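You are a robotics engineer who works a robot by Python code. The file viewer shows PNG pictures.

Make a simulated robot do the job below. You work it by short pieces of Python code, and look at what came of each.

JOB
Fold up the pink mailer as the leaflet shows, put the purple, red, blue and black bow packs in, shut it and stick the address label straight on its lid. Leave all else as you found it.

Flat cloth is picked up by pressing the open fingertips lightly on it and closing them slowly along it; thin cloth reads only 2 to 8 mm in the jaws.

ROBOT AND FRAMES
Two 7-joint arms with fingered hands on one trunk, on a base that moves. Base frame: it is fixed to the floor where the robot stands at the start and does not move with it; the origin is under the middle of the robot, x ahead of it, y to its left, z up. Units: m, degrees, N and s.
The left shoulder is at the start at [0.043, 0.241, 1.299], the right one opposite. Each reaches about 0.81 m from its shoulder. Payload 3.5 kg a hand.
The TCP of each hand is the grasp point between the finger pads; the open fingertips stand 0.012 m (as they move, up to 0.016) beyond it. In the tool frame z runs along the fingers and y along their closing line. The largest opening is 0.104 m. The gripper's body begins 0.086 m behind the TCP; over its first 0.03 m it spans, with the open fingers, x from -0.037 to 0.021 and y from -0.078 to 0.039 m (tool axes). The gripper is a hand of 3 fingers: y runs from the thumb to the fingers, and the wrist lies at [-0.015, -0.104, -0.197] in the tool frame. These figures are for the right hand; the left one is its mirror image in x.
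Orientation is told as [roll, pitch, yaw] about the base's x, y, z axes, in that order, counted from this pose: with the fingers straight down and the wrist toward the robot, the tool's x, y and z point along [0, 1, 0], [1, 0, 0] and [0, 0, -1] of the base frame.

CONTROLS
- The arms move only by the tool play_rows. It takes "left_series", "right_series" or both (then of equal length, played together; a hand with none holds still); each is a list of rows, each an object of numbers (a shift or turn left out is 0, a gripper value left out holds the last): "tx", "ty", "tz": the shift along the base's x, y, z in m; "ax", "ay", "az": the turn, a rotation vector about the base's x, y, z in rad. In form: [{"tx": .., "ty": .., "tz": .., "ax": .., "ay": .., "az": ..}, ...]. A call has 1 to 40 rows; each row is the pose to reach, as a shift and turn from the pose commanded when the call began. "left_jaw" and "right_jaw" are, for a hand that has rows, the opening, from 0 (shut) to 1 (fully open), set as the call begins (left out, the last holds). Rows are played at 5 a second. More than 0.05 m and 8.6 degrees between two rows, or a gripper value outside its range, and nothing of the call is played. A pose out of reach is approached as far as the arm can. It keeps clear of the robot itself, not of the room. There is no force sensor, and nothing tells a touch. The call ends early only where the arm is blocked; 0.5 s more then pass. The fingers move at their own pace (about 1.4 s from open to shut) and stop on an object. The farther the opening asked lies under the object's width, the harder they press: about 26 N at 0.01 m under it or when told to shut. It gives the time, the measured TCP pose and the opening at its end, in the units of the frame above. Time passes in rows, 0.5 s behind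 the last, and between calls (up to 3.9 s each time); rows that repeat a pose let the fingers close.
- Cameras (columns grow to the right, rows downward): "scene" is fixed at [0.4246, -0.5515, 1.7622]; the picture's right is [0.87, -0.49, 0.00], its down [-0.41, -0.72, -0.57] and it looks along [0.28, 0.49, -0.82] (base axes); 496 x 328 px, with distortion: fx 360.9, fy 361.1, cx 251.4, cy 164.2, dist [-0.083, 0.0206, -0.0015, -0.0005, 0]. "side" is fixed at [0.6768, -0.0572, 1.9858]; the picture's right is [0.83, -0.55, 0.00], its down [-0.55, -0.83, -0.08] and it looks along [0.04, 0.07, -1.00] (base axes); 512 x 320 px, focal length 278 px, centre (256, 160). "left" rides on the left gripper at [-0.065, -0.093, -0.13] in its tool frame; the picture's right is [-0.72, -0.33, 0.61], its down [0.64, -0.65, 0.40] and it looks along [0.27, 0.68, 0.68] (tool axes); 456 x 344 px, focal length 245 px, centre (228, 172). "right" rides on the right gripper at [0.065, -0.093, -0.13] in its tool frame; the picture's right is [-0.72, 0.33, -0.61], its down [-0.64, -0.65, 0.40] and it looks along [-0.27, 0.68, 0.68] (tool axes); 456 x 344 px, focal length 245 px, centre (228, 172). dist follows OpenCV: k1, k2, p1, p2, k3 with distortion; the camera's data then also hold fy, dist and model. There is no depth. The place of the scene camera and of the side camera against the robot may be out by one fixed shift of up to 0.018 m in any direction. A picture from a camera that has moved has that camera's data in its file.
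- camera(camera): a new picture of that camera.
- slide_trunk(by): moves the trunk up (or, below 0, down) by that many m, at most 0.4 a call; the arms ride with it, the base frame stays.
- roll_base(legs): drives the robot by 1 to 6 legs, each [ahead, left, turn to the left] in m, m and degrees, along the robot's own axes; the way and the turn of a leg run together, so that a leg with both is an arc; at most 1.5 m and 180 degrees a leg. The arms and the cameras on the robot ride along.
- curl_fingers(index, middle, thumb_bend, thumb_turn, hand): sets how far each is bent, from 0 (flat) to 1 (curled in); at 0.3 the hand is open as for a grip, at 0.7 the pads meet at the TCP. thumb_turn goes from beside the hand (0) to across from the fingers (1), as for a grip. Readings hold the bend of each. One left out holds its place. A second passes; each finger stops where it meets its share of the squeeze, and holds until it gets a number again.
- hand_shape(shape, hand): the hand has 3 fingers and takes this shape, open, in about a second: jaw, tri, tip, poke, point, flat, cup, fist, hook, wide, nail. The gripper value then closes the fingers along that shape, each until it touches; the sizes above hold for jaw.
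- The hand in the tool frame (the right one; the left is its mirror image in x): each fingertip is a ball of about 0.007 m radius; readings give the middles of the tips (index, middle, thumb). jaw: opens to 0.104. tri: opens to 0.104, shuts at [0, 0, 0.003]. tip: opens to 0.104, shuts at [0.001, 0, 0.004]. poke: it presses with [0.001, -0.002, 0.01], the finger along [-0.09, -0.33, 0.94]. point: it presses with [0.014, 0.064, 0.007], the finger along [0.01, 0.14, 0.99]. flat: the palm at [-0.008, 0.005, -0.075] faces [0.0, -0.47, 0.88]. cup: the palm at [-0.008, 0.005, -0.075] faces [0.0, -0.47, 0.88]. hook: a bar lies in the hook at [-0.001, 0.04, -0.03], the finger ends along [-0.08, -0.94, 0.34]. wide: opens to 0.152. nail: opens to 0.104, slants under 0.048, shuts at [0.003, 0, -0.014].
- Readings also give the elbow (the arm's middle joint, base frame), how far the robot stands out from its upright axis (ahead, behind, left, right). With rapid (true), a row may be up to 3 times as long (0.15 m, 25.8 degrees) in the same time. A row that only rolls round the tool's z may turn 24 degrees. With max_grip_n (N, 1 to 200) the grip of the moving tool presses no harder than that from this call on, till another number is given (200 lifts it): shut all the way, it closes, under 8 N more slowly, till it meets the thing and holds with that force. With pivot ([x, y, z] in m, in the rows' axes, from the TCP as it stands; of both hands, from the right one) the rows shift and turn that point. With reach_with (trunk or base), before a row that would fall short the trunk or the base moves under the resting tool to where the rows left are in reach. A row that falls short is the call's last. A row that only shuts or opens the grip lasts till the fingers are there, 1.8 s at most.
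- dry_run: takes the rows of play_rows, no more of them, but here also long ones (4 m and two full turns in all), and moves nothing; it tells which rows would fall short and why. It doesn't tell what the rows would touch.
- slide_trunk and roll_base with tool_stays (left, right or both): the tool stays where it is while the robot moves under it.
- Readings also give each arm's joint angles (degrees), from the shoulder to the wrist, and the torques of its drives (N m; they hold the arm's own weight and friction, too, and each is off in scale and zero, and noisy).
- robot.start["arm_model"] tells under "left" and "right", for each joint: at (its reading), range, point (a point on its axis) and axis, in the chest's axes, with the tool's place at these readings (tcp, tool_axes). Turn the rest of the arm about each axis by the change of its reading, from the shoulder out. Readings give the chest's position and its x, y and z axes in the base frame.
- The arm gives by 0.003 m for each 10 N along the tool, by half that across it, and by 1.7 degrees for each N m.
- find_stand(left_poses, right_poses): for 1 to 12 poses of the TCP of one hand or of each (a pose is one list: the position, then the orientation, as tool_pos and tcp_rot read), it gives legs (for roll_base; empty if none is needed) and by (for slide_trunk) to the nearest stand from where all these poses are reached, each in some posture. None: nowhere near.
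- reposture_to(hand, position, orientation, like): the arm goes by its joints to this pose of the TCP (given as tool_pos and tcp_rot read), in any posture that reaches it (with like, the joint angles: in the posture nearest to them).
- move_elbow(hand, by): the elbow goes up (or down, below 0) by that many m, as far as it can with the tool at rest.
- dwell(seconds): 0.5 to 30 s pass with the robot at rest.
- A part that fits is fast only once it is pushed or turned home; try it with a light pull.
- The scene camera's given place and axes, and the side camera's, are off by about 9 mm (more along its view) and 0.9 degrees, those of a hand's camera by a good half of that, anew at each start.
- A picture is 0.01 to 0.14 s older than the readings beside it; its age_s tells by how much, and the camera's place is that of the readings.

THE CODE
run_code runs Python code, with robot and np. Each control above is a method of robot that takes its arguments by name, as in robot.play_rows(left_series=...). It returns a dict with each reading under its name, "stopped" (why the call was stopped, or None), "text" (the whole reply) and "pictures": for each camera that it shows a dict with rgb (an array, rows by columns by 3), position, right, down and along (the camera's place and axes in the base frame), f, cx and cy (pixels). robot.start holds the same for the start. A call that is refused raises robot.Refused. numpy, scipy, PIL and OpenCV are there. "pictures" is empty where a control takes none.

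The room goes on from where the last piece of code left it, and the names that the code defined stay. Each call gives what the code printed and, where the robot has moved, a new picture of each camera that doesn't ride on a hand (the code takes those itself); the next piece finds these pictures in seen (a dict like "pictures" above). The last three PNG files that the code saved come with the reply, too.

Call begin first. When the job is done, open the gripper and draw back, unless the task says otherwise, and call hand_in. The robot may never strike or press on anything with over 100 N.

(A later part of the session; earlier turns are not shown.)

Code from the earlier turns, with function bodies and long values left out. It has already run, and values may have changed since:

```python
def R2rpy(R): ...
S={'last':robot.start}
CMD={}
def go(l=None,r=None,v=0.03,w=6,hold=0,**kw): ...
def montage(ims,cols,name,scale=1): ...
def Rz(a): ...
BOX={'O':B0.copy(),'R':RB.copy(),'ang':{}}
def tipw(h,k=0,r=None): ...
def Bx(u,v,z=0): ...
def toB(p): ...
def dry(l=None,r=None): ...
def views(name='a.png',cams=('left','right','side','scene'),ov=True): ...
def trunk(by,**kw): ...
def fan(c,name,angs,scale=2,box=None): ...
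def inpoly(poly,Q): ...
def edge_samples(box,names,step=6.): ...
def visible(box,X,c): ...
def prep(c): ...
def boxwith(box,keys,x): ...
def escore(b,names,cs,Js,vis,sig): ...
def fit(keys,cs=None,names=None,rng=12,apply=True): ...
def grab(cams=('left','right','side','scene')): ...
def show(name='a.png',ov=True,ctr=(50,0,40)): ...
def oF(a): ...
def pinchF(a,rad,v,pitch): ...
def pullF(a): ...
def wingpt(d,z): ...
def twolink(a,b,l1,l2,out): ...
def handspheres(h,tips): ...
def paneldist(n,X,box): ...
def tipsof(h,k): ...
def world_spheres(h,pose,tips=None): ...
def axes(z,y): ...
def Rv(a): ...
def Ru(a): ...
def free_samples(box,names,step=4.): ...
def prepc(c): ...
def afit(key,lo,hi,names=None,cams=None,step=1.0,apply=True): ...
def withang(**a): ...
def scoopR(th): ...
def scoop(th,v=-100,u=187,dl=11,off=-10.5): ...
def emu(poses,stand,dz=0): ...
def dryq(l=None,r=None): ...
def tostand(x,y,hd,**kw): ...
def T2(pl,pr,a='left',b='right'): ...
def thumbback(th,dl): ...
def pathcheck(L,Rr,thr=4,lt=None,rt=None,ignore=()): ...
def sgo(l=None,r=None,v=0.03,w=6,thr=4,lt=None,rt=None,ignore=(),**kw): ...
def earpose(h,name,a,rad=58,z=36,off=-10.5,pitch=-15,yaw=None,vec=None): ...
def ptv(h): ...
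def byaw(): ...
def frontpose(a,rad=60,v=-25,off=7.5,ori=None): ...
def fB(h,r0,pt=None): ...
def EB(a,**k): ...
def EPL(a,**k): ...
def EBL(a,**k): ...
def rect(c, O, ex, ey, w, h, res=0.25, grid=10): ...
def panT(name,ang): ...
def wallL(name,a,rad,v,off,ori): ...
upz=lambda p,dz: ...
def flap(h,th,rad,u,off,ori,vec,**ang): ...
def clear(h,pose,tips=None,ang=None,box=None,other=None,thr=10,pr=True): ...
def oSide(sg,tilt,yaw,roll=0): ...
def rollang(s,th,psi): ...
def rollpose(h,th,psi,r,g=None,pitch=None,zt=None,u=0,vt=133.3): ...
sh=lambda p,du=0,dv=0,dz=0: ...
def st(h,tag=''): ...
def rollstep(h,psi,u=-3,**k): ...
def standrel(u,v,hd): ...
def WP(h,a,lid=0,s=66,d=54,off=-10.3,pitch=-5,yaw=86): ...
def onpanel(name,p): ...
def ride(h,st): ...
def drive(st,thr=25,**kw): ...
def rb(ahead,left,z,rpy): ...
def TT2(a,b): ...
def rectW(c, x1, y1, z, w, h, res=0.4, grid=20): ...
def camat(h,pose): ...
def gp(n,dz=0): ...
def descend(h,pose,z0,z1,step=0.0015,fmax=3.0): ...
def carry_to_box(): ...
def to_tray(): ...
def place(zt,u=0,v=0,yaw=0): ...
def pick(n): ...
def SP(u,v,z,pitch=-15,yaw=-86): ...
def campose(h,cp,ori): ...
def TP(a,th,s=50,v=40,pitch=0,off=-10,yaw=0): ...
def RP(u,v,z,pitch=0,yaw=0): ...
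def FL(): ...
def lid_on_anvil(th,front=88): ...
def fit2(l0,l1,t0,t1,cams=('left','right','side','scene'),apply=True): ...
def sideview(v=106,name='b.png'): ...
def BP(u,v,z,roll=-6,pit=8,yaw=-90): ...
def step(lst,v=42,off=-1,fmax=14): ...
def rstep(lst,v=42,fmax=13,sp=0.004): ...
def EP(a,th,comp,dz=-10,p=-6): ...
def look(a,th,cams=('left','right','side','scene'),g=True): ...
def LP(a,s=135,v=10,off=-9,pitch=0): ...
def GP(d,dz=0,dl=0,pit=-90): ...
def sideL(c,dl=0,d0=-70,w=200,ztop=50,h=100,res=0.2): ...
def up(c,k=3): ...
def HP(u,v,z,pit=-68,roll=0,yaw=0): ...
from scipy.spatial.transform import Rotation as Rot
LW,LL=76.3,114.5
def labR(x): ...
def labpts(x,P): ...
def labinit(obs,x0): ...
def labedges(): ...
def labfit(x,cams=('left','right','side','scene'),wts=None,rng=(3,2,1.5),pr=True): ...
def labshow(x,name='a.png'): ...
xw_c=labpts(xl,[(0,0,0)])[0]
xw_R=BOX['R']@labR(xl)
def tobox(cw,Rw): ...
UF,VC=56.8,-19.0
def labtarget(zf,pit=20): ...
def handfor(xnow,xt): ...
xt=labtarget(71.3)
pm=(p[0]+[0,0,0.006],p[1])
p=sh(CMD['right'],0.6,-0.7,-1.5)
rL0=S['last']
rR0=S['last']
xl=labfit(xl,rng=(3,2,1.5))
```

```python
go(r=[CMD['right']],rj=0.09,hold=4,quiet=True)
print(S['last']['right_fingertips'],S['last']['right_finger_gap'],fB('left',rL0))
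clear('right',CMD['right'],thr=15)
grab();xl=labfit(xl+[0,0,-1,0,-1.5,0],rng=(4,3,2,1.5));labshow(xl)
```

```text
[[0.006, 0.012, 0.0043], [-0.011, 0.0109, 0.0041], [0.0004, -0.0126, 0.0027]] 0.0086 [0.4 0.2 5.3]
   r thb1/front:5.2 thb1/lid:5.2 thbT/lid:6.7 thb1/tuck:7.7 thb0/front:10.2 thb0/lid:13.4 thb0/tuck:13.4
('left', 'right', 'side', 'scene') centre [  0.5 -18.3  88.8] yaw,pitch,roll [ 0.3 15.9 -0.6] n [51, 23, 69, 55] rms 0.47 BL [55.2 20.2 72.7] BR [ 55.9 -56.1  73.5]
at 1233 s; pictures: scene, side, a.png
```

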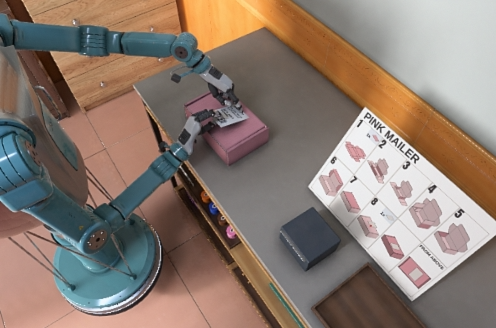

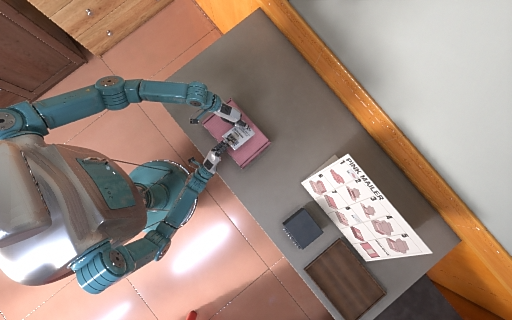

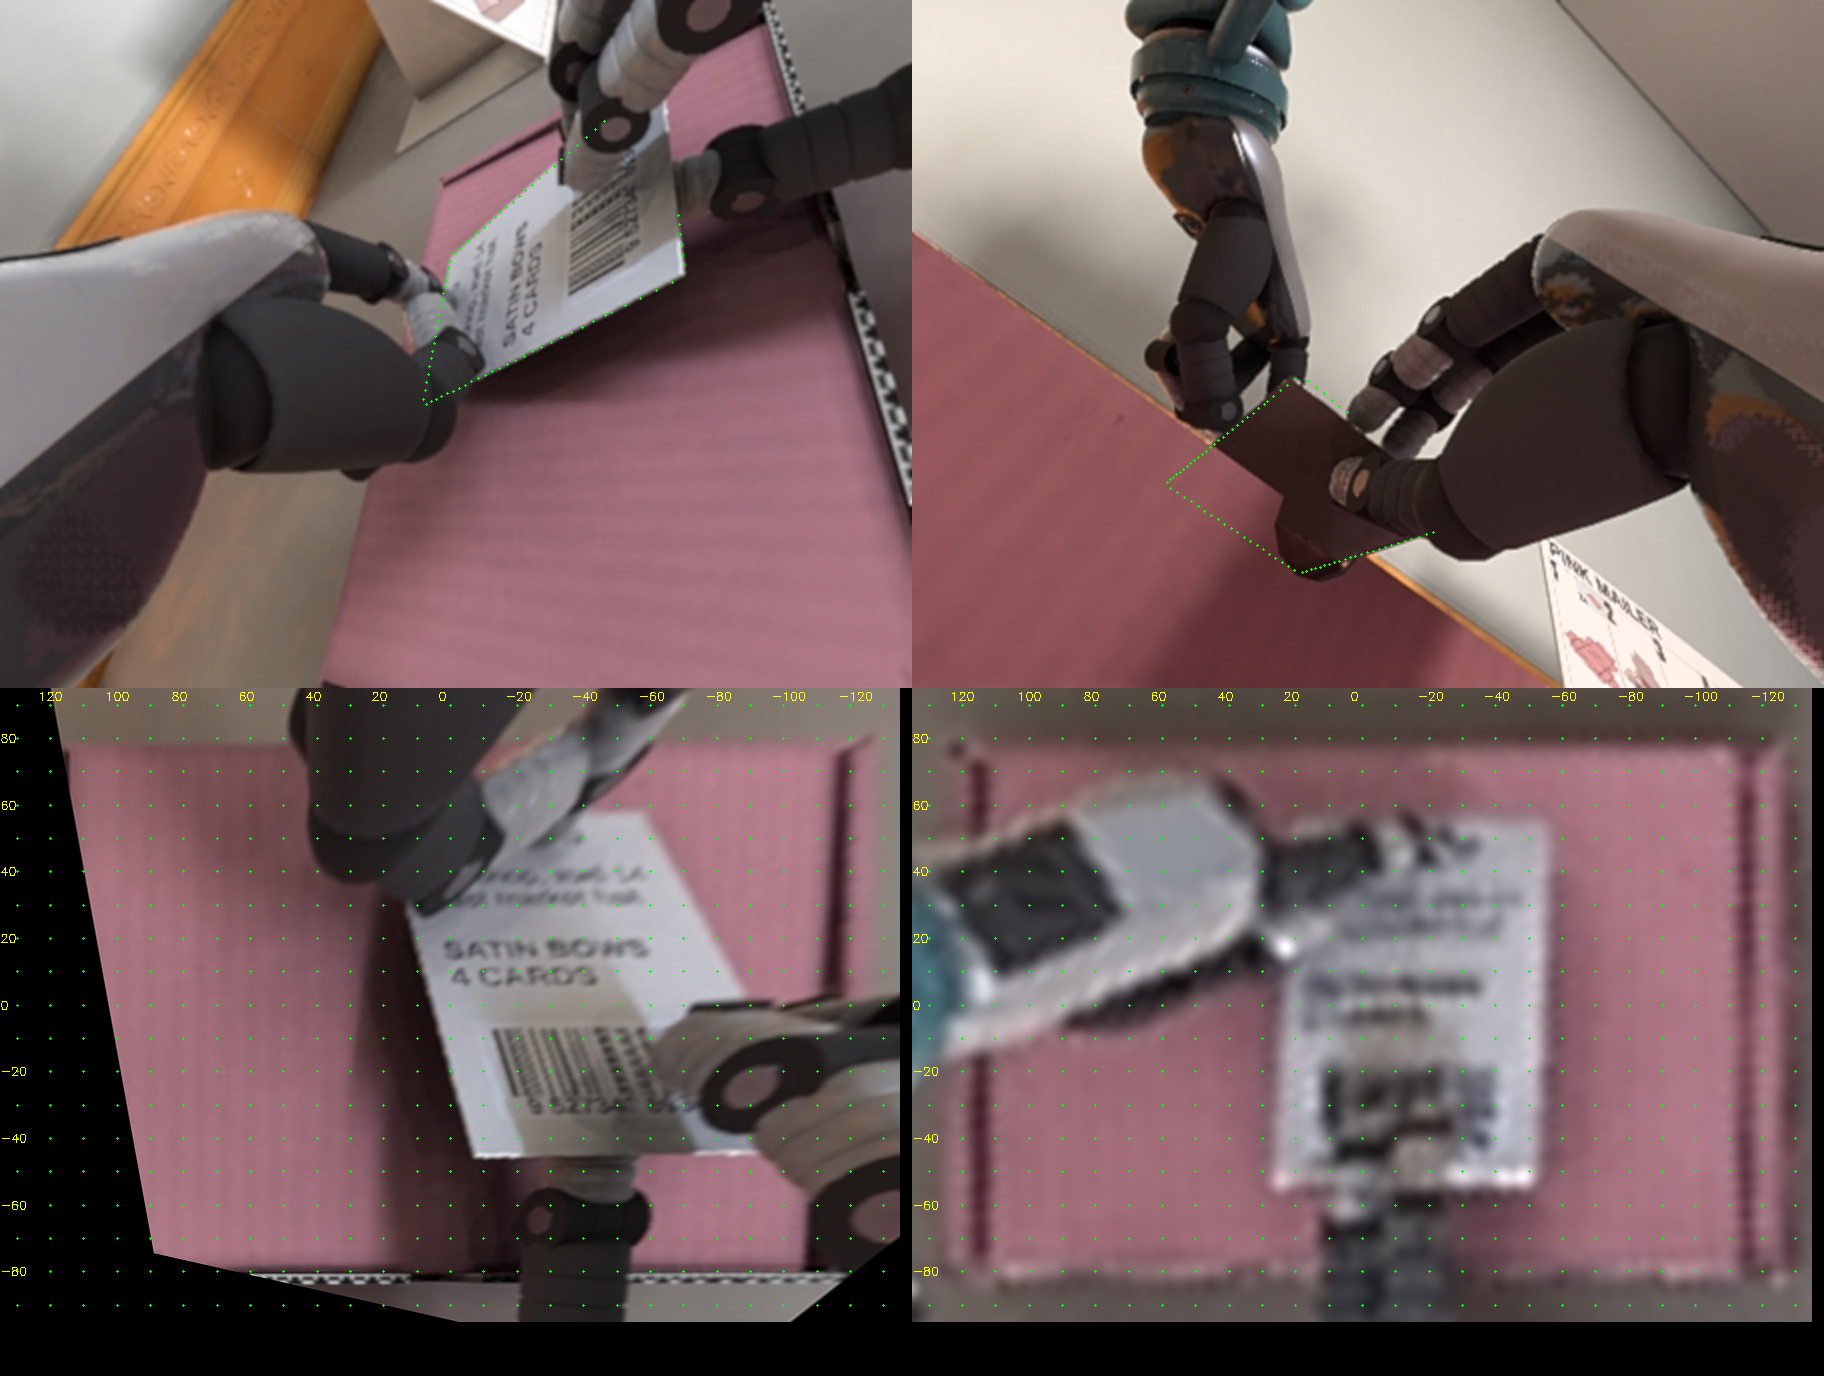

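```python
p0=CMD['right']
path=[sh(p0,-8,0,-2),sh(p0,-16,0,-4.5),sh(p0,-24,0,-7),sh(p0,-34,0,-8)]
for p in path: clear('right',p,thr=8)
go(r=path[:2],v=0.0015,quiet=True)
grab();xl=labfit(xl+[0,0,-3,0,-3,0],cams=('left','side','scene'),rng=(5,3,2,1.5));labshow(xl,'b.png')
go(r=path[2:],v=0.0015,quiet=True,hold=2)
print(fB('left',rL0))
grab();xl=labfit(np.array([-1,-18.3,72,0,-1.5,0.]),cams=('left','side','scene'),rng=(5,3,2,1.5));labshow(xl)
```

```text
r thb1/front:2.6 thb1/lid:3.4 thbT/lid:4.9 thb1/tuck:5.3 thbT/front:6.9
   r thb1/front:-0.4 thb1/lid:1.0 thbT/front:1.1 thb1/tuck:2.1 thbT/lid:2.5 thbT/tuck:3.6
   r thb1/front:-2.2 thbT/front:-0.7 thb1/lid:0.7 thb1/tuck:1.0 thbT/lid:2.2 thbT/tuck:2.5
   r thbT/front:2.9 thb1/front:4.8 thbT/lid:5.6 thbT/tuck:6.2 thb1/tuck:7.6
('left', 'side', 'scene') centre [ -3.3 -17.8  84.1] yaw,pitch,roll [ 1.7 11.5 -0.8] n [53, 68, 67] rms 0.3 BL [51.5 22.  72.2] BR [ 54.  -54.2  73.2]
[0.1 0.1 1.9]
('left', 'side', 'scene') centre [ -3.8 -17.4  69.6] yaw,pitch,roll [ 1.8 -2.6 -1. ] n [60, 69, 71] rms 0.28 BL [52.2 22.6 71.6] BR [ 54.6 -53.7  72.9]
at 1239 s; pictures: scene, side, b.png, a.png
```

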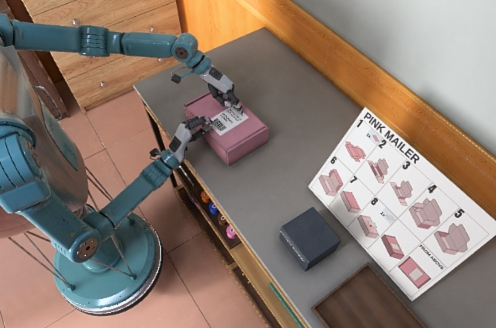

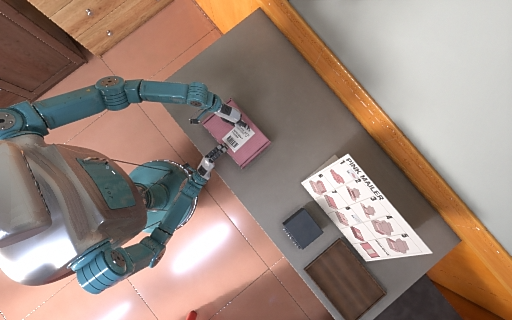

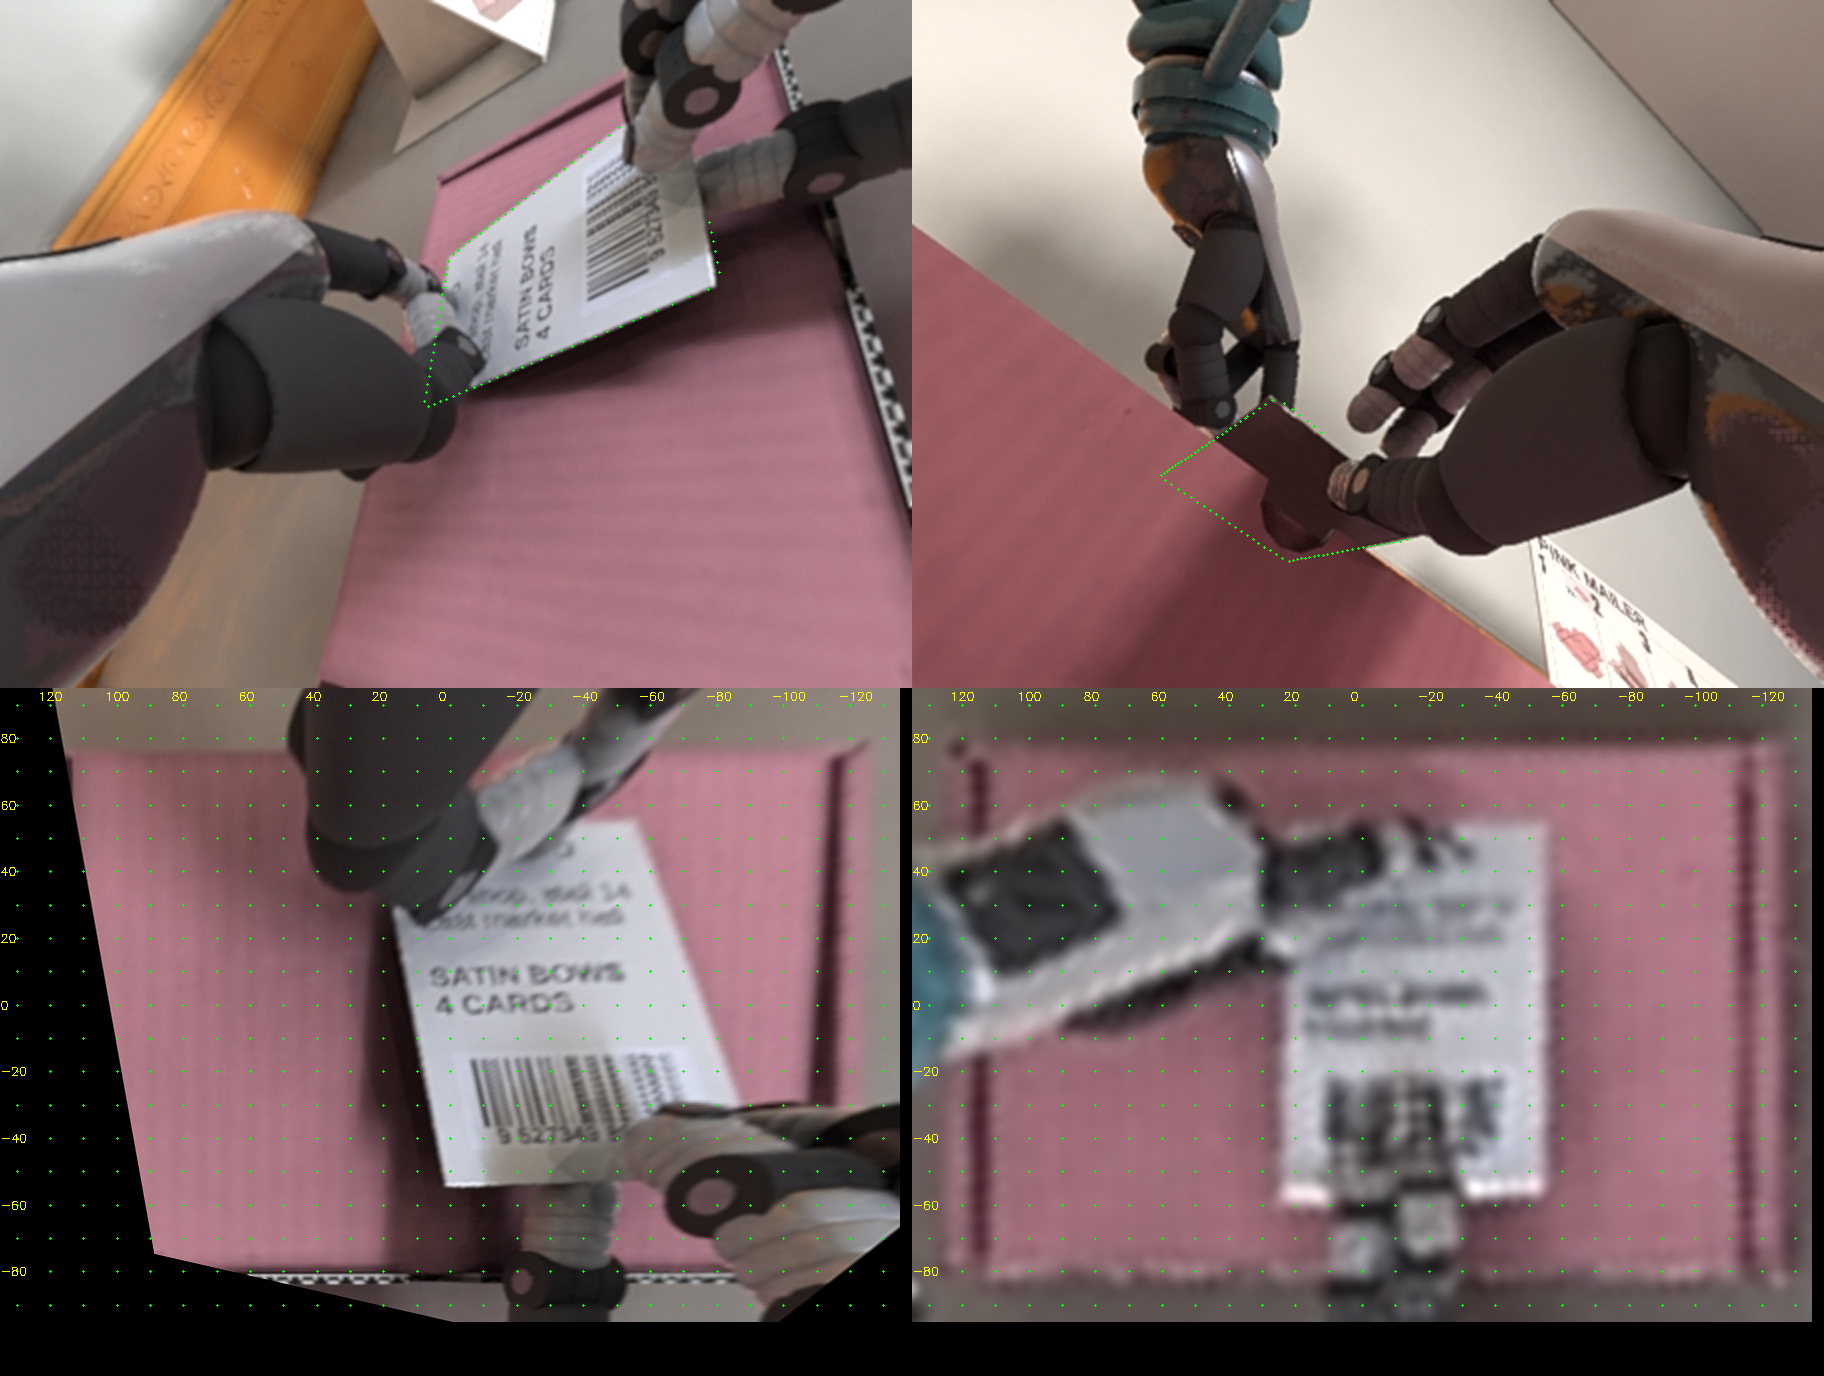

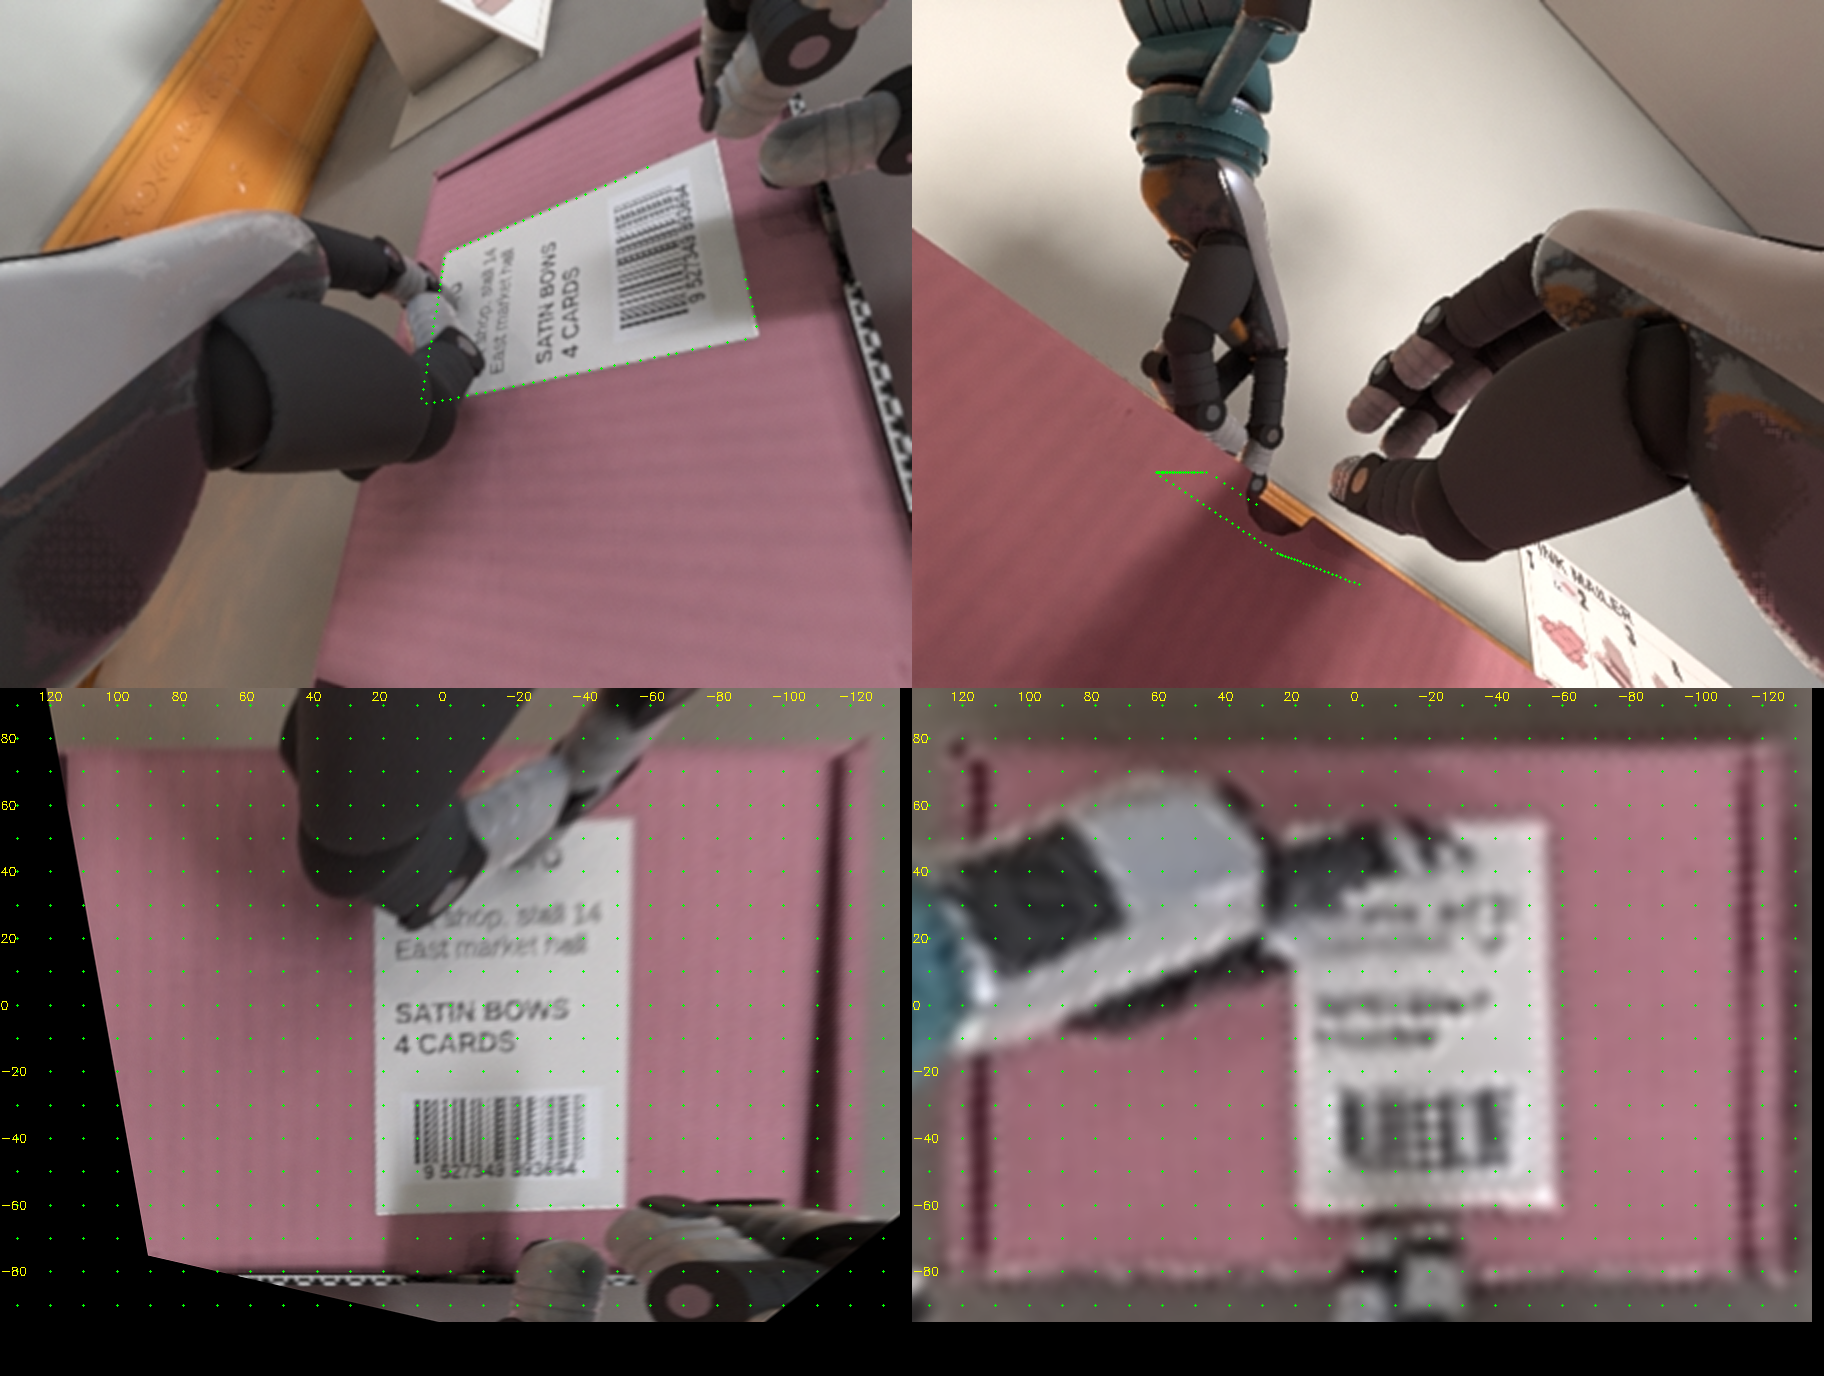

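```python
go(r=[sh(CMD['right'],-30,0,15),sh(CMD['right'],-90,-60,50)],v=0.012,quiet=True)
go(l=[SP(48.5,-19,80,-5,-58),SP(48.5,-19,90,-5,-58)],v=0.002,quiet=True)
pl=SP(75,0,150,8,-45)
sgo(l=[SP(55,-15,120,-3,-55),pl],v=0.015,thr=6,hold=2)
grab();xl=labfit(xl,cams=('left','side','scene'),rng=(3,2,1.5))
def topview(c,name=None,res=0.2):
    a=np.radians(2.5);im=rect(c,(90,135,73.3),(0,-1,0),(-np.cos(a),0,-np.sin(a)),270,185,res,10)
    return im
montage([topview(S['c']['left'],res=0.3),topview(S['c']['side'],res=0.3),up(S['c']['left'],2),topview(S['c']['scene'],res=0.3)],2,'a.png')
```

```text
('left', 'side', 'scene') centre [ -3.2 -17.2  69.7] yaw,pitch,roll [ 1.5 -2.5 -0.1] n [79, 79, 77] rms 0.18 BL [53.  22.4 72.1] BR [ 54.9 -53.8  72.3]
at 1245 s; pictures: scene, side, a.png
```

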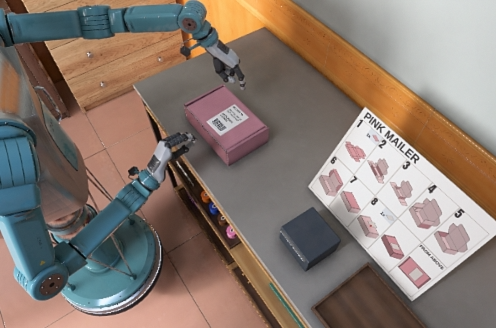

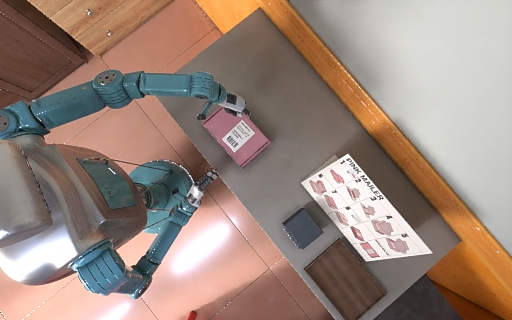

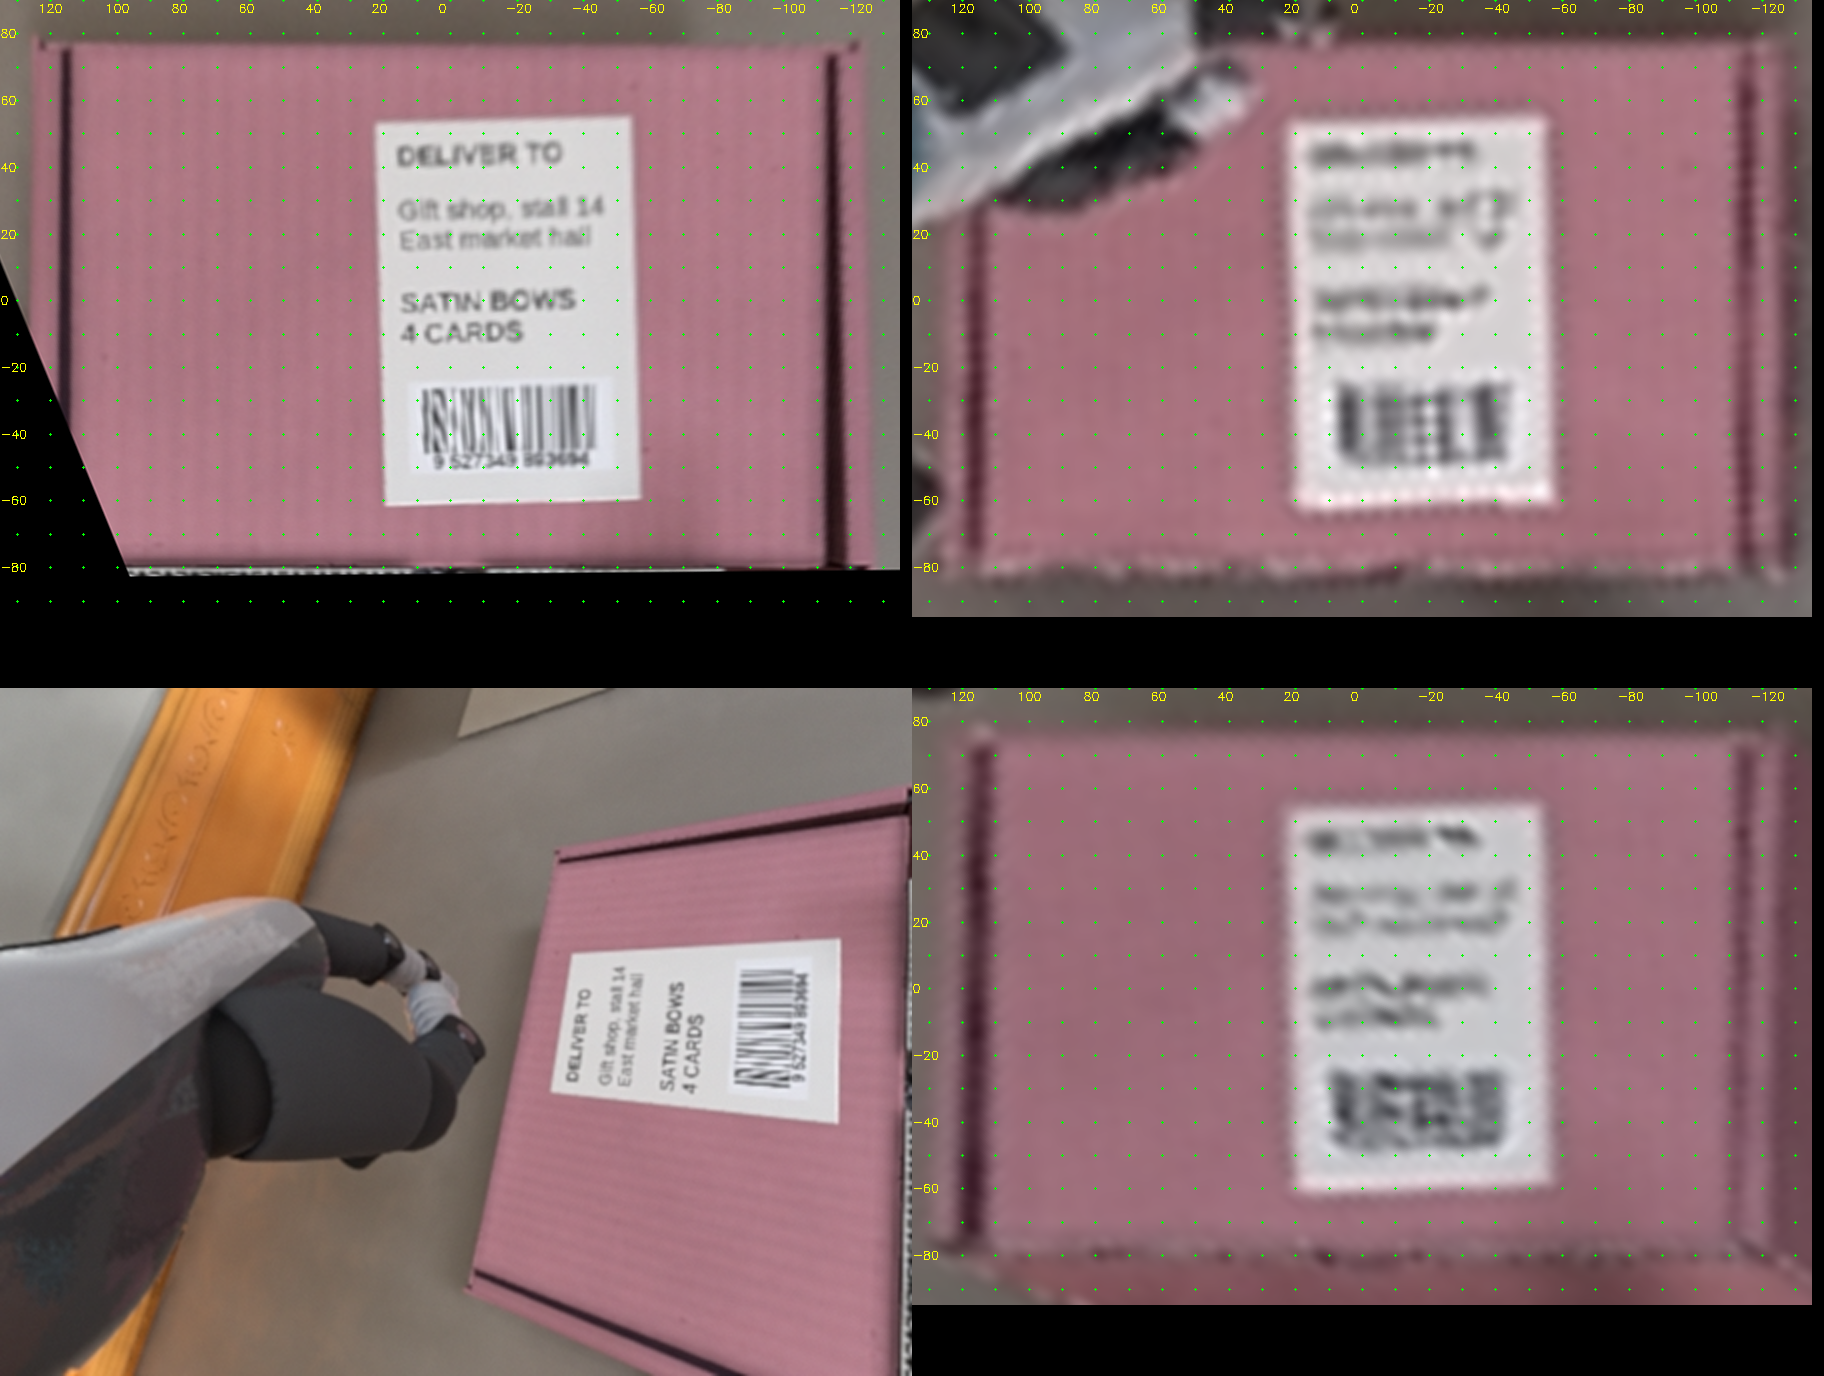

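```python
def lidz(u): return 69.7+(u+3.2)*np.tan(np.radians(2.5))
def press(u,v,F=12,pit=2,yaw=-52,dw=5):
    z0=lidz(u)+6
    go(l=[SP(u,v,z0+14,pit,yaw)],v=0.015,quiet=True)
    go(l=[SP(u,v,z0+3,pit,yaw)],v=0.005,quiet=True,hold=1);r0=S['last'];z=z0-5
    while True:
        go(l=[SP(u,v,z,pit,yaw)],v=0.002,quiet=True);f=fB('left',r0)
        if f[2]>F-1.5 or z<z0-16: break
        z-=max(1,min(4,(F-f[2])/1.6))
    go(l=[SP(u,v,z,pit,yaw)],hold=dw,quiet=True);f=fB('left',r0)
    print((u,v),'depth',round(z0-z,1),f,np.round(toB(tipw('left')),1))
    go(l=[SP(u,v,z0+2,pit,yaw)],v=0.003,quiet=True);go(l=[SP(u,v,z0+14,pit,yaw)],v=0.01,quiet=True)
print(dryq(l=[SP(u,v,z,2,-52) for u,v,z in ((-3,-17,90),(-3,-17,60),(42,-43,60),(-48,-45,58),(-48,8,58),(42,10,60))]))
clear('left',SP(-48,-45,72,2,-52),other=(CMD['right'],None),thr=40)
press(-3,-17,F=14,dw=8)
go(l=[pl],v=0.02,quiet=True,hold=1)
grab();xl=labfit(xl,cams=('left','side','scene'),rng=(3,2,1.5))
montage([topview(S['c']['left'],res=0.3),topview(S['c']['side'],res=0.3)],2,'a.png')
```

```text
OK
   l idxT/lid:-5.5 idx2/lid:4.0 thb1/front:18.3 thbT/front:19.5 thb1/lid:20.0 idxT/tuck:20.5 thb1/tuck:20.9
(-3, -17) depth 12.4 [-3.2  4.3 14.1] [ -2.7 -20.1  75.7]
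('left', 'side', 'scene') centre [ -2.5 -17.9  71.1] yaw,pitch,roll [ 1.5 -2.8 -0.3] n [79, 79, 79] rms 0.19 BL [53.6 21.7 73.6] BR [ 55.6 -54.5  74.1]
at 1257 s; pictures: scene, side, a.png
```

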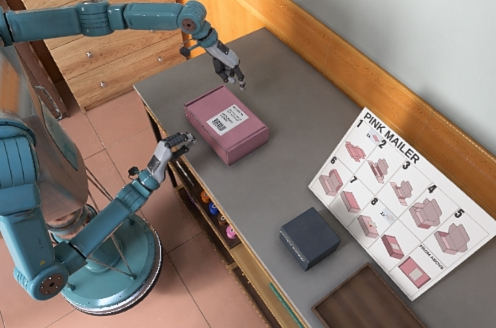

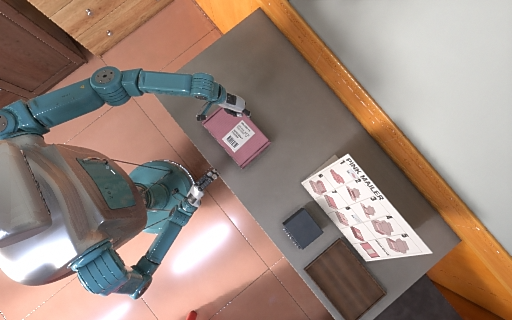

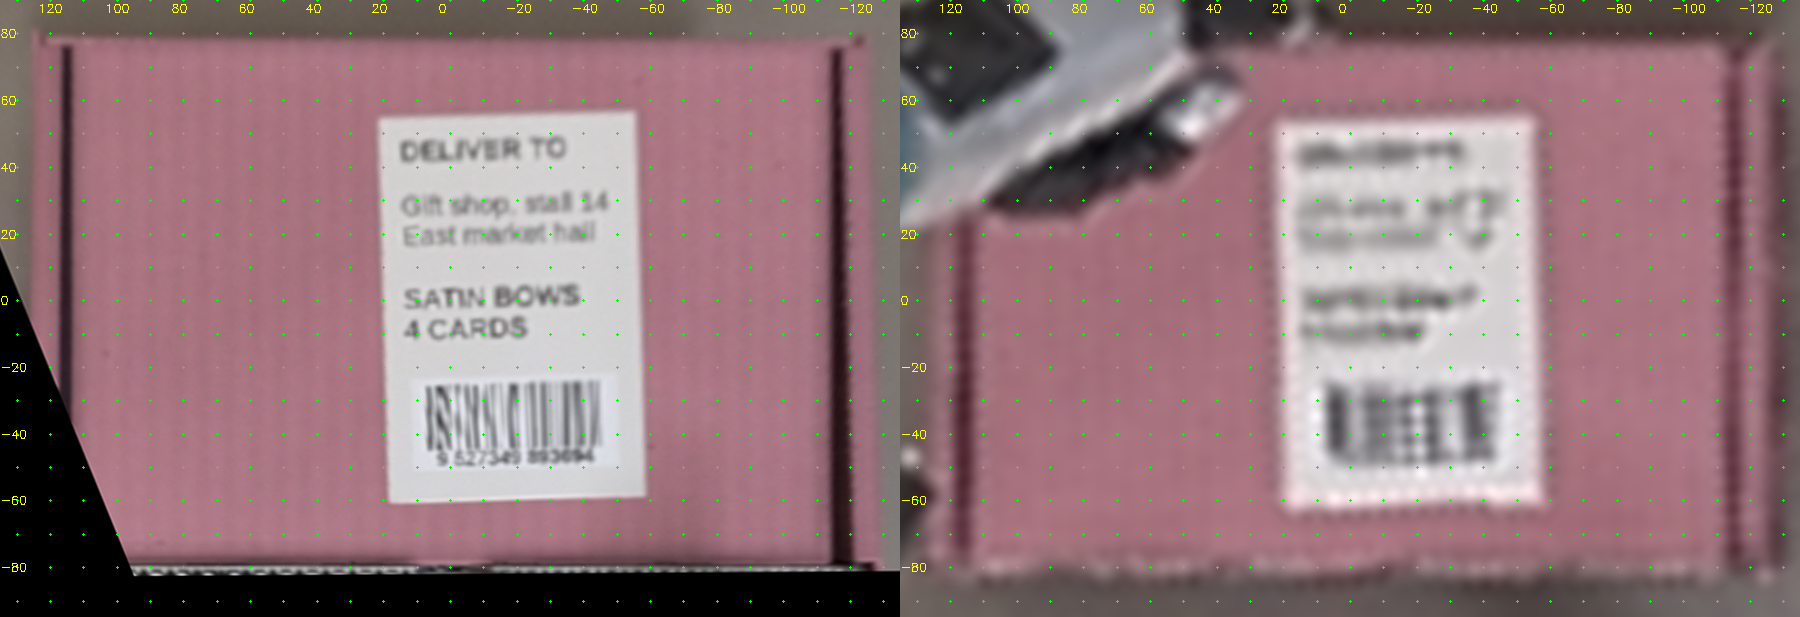

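```python
import inspect
go(l=[SP(42,-17,100,2,-52)],v=0.03,quiet=True)
for u,v in [(42,-17),(42,10),(-3,10)]:
    press(u,v,F=10,dw=2)
go(l=[SP(-3,10,110,2,-52),pl],v=0.03,quiet=True,hold=1); grab(); xl=labfit(xl,cams=('left','side','scene'),rng=(3,2,1.5)); print(xl)
montage([topview(S['c']['left'],res=0.3),topview(S['c']['side'],res=0.3)],2,'a.png')
```

```text
(42, -17) depth 10.3 [-1.2  1.2  9. ] [ 42.3 -20.9  77. ]
(42, 10) depth 8.9 [-1.4  2.7  8.1] [41.7  7.7 76.7]
(-3, 10) depth 8.3 [-1.2  2.3  8.5] [-2.2  6.9 75.3]
('left', 'side', 'scene') centre [ -1.9 -17.6  70.4] yaw,pitch,roll [ 1.6 -3.  -0. ] n [79, 79, 79] rms 0.21 BL [54.2 22.2 73.4] BR [ 56.3 -54.1  73.5]
[ -1.8905 -17.6078  70.4479   1.6404  -3.0081  -0.0059]
at 1281 s; pictures: scene, side, a.png
```

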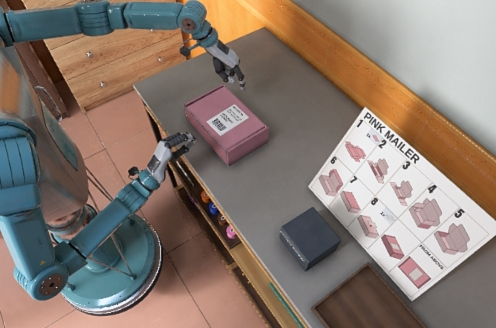

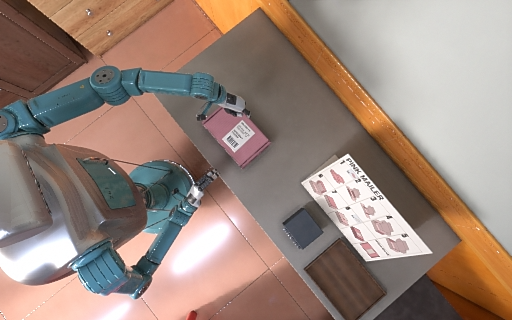

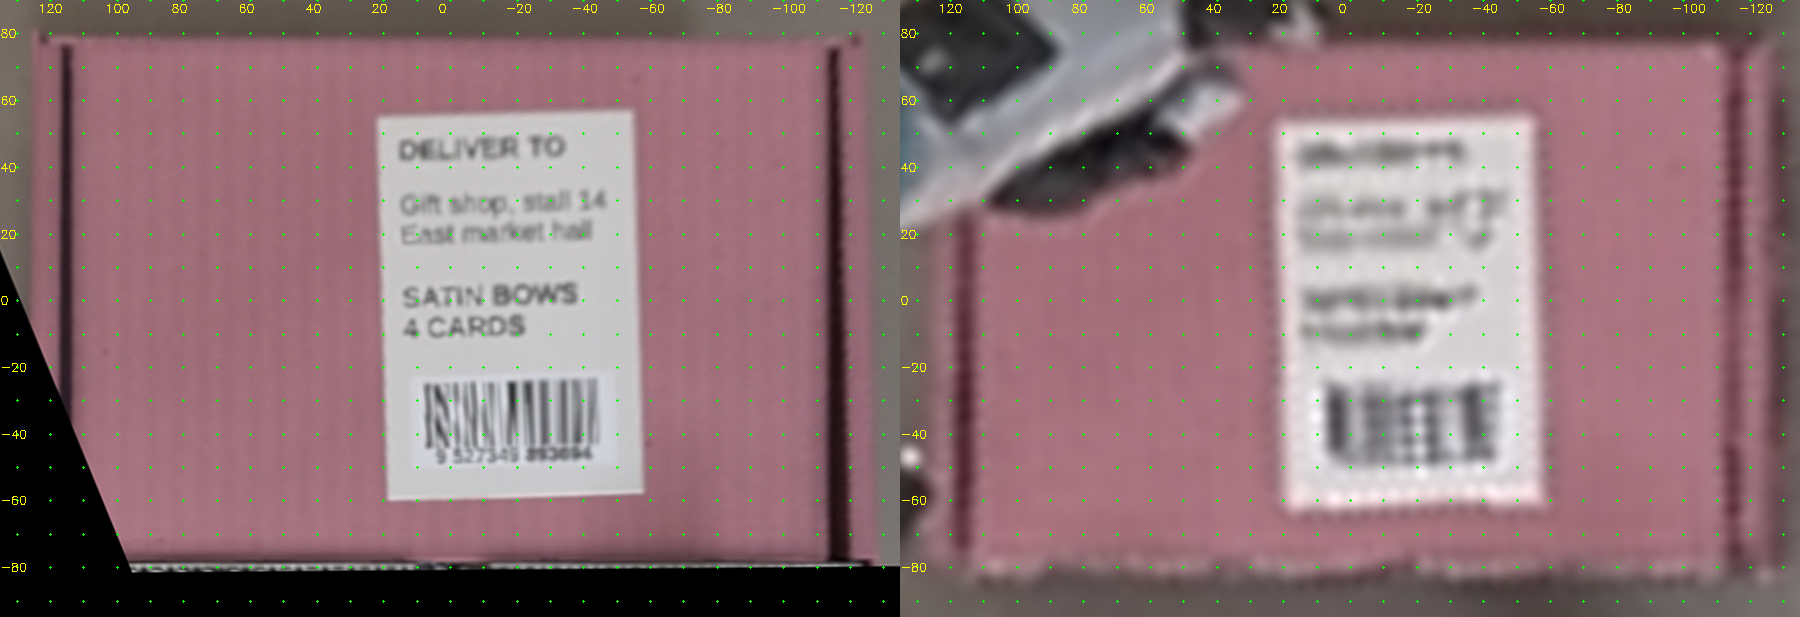

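```python
go(l=[SP(42,-42,100,2,-52)],v=0.03,quiet=True)
for u,v in [(42,-41),(-3,-42),(-46,-42),(-46,-16),(-46,9)]:
    press(u,v,F=10,dw=2)
go(l=[SP(-46,9,110,2,-52),pl],v=0.03,quiet=True,hold=1); grab(); xl=labfit(xl,cams=('left','side','scene'),rng=(3,2,1.5)); print(xl)
montage([topview(S['c']['left'],res=0.3),topview(S['c']['side'],res=0.3)],2,'a.png')
```

```text
(42, -41) depth 8.6 [-2.7  2.5  8. ] [ 41.6 -44.5  76.3]
(-3, -42) depth 7.8 [-0.7  1.8  6.8] [ -2.9 -46.1  74.8]
(-46, -42) depth 7.9 [-1.4  2.8  8.4] [-45.4 -44.1  73.4]
(-46, -16) depth 8.4 [-1.9  2.7  9.4] [-46.1 -19.3  74.6]
(-46, 9) depth 7.8 [-1.4  2.9  9. ] [-45.    6.8  73. ]
('left', 'side', 'scene') centre [ -4.  -17.7  70.3] yaw,pitch,roll [ 1.5 -2.7 -0.2] n [79, 79, 77] rms 0.19 BL [52.2 21.9 72.9] BR [ 54.2 -54.3  73.1]
[ -3.9827 -17.7073  70.3426   1.5149  -2.6833  -0.1844]
at 1317 s; pictures: scene, side, a.png
```

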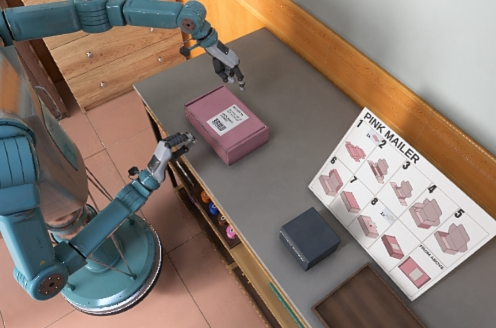

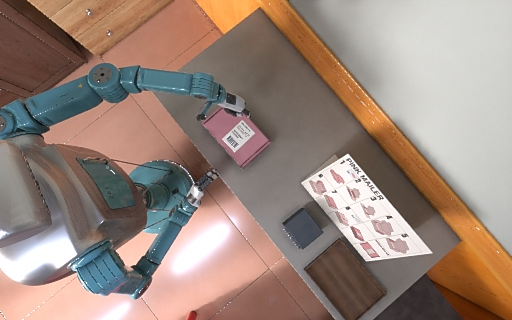

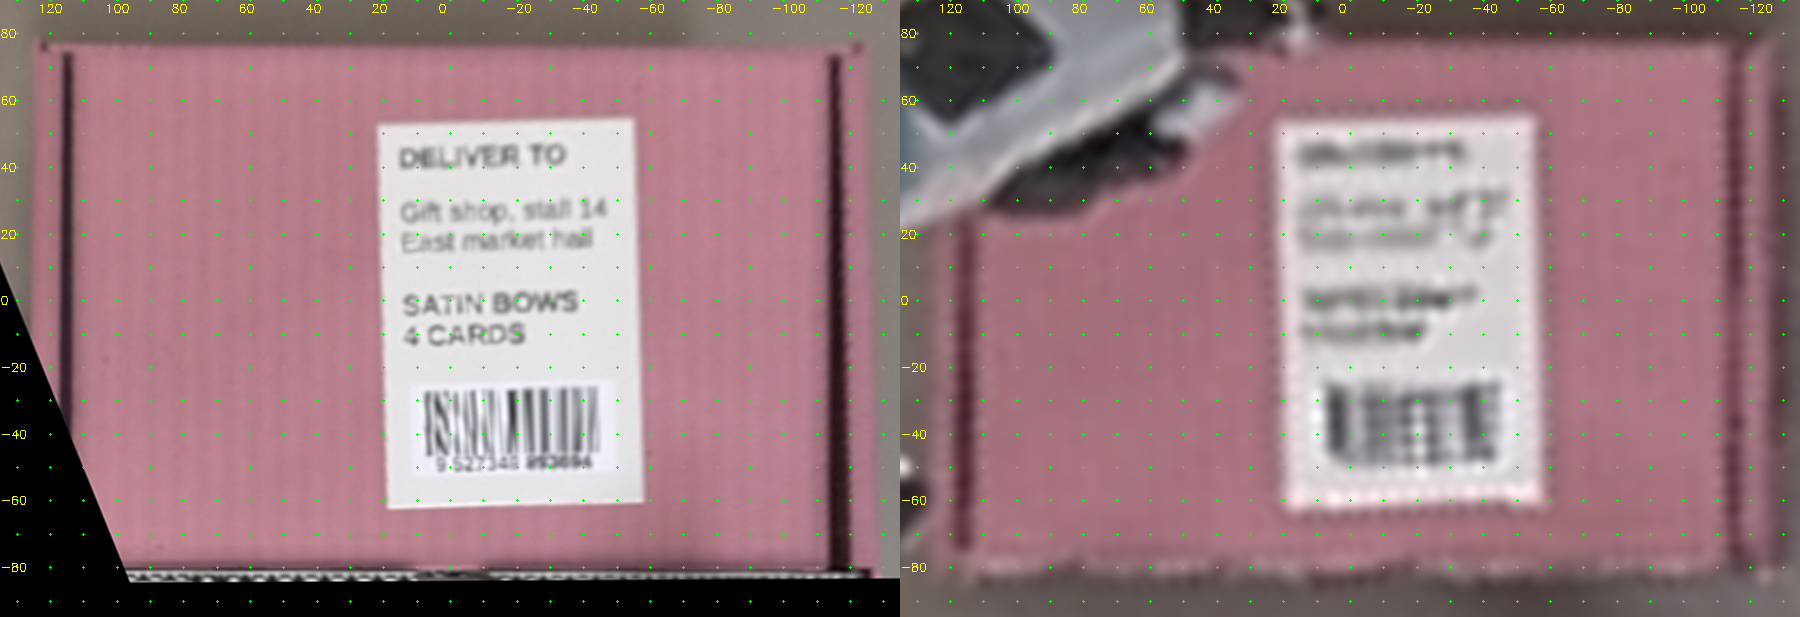

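```python
A0=topview(S['c']['left'],res=0.3); B0=topview(S['c']['side'],res=0.3)
u,v=40,-10; z0=lidz(u)+6
go(l=[SP(u,v,100,2,-52)],v=0.03,quiet=True)
go(l=[SP(u,v,z0+3,2,-52)],v=0.006,quiet=True,hold=1); r0=S['last']
go(l=[SP(u,v,z0-4,2,-52)],v=0.002,quiet=True,hold=1); print(fB('left',r0),np.round(toB(tipw('left')),1))
for dv in (3,6,9):
    go(l=[SP(u,v-dv,z0-4,2,-52)],v=0.003,quiet=True); print(dv,fB('left',r0),np.round(toB(tipw('left')),1))
go(l=[SP(u,v-9,z0+3,2,-52)],v=0.003,quiet=True)
go(l=[SP(u,v-9,110,2,-52),pl],v=0.03,quiet=True,hold=1); grab(); xl=labfit(xl,cams=('left','side','scene'),rng=(5,3,1.5)); print(xl)
montage([A0,topview(S['c']['left'],res=0.3),B0,topview(S['c']['side'],res=0.3)],2,'a.png')
```

```text
[-1.   1.5  4.1] [ 38.5 -13.5  77.7]
3 [-1.   2.2  4.6] [ 39.5 -13.7  75.7]
6 [-0.4  2.1  4.1] [ 41.  -18.9  76.1]
9 [0.1 1.9 4.6] [ 38.3 -20.5  75.4]
('left', 'side', 'scene') centre [ -3.4 -17.3  70.1] yaw,pitch,roll [ 1.6 -2.8 -0.4] n [79, 79, 77] rms 0.18 BL [52.7 22.4 72.6] BR [ 54.8 -53.8  73.2]
[ -3.4342 -17.2643  70.0771   1.5738  -2.8326  -0.4144]
at 1324 s; pictures: scene, side, a.png
```

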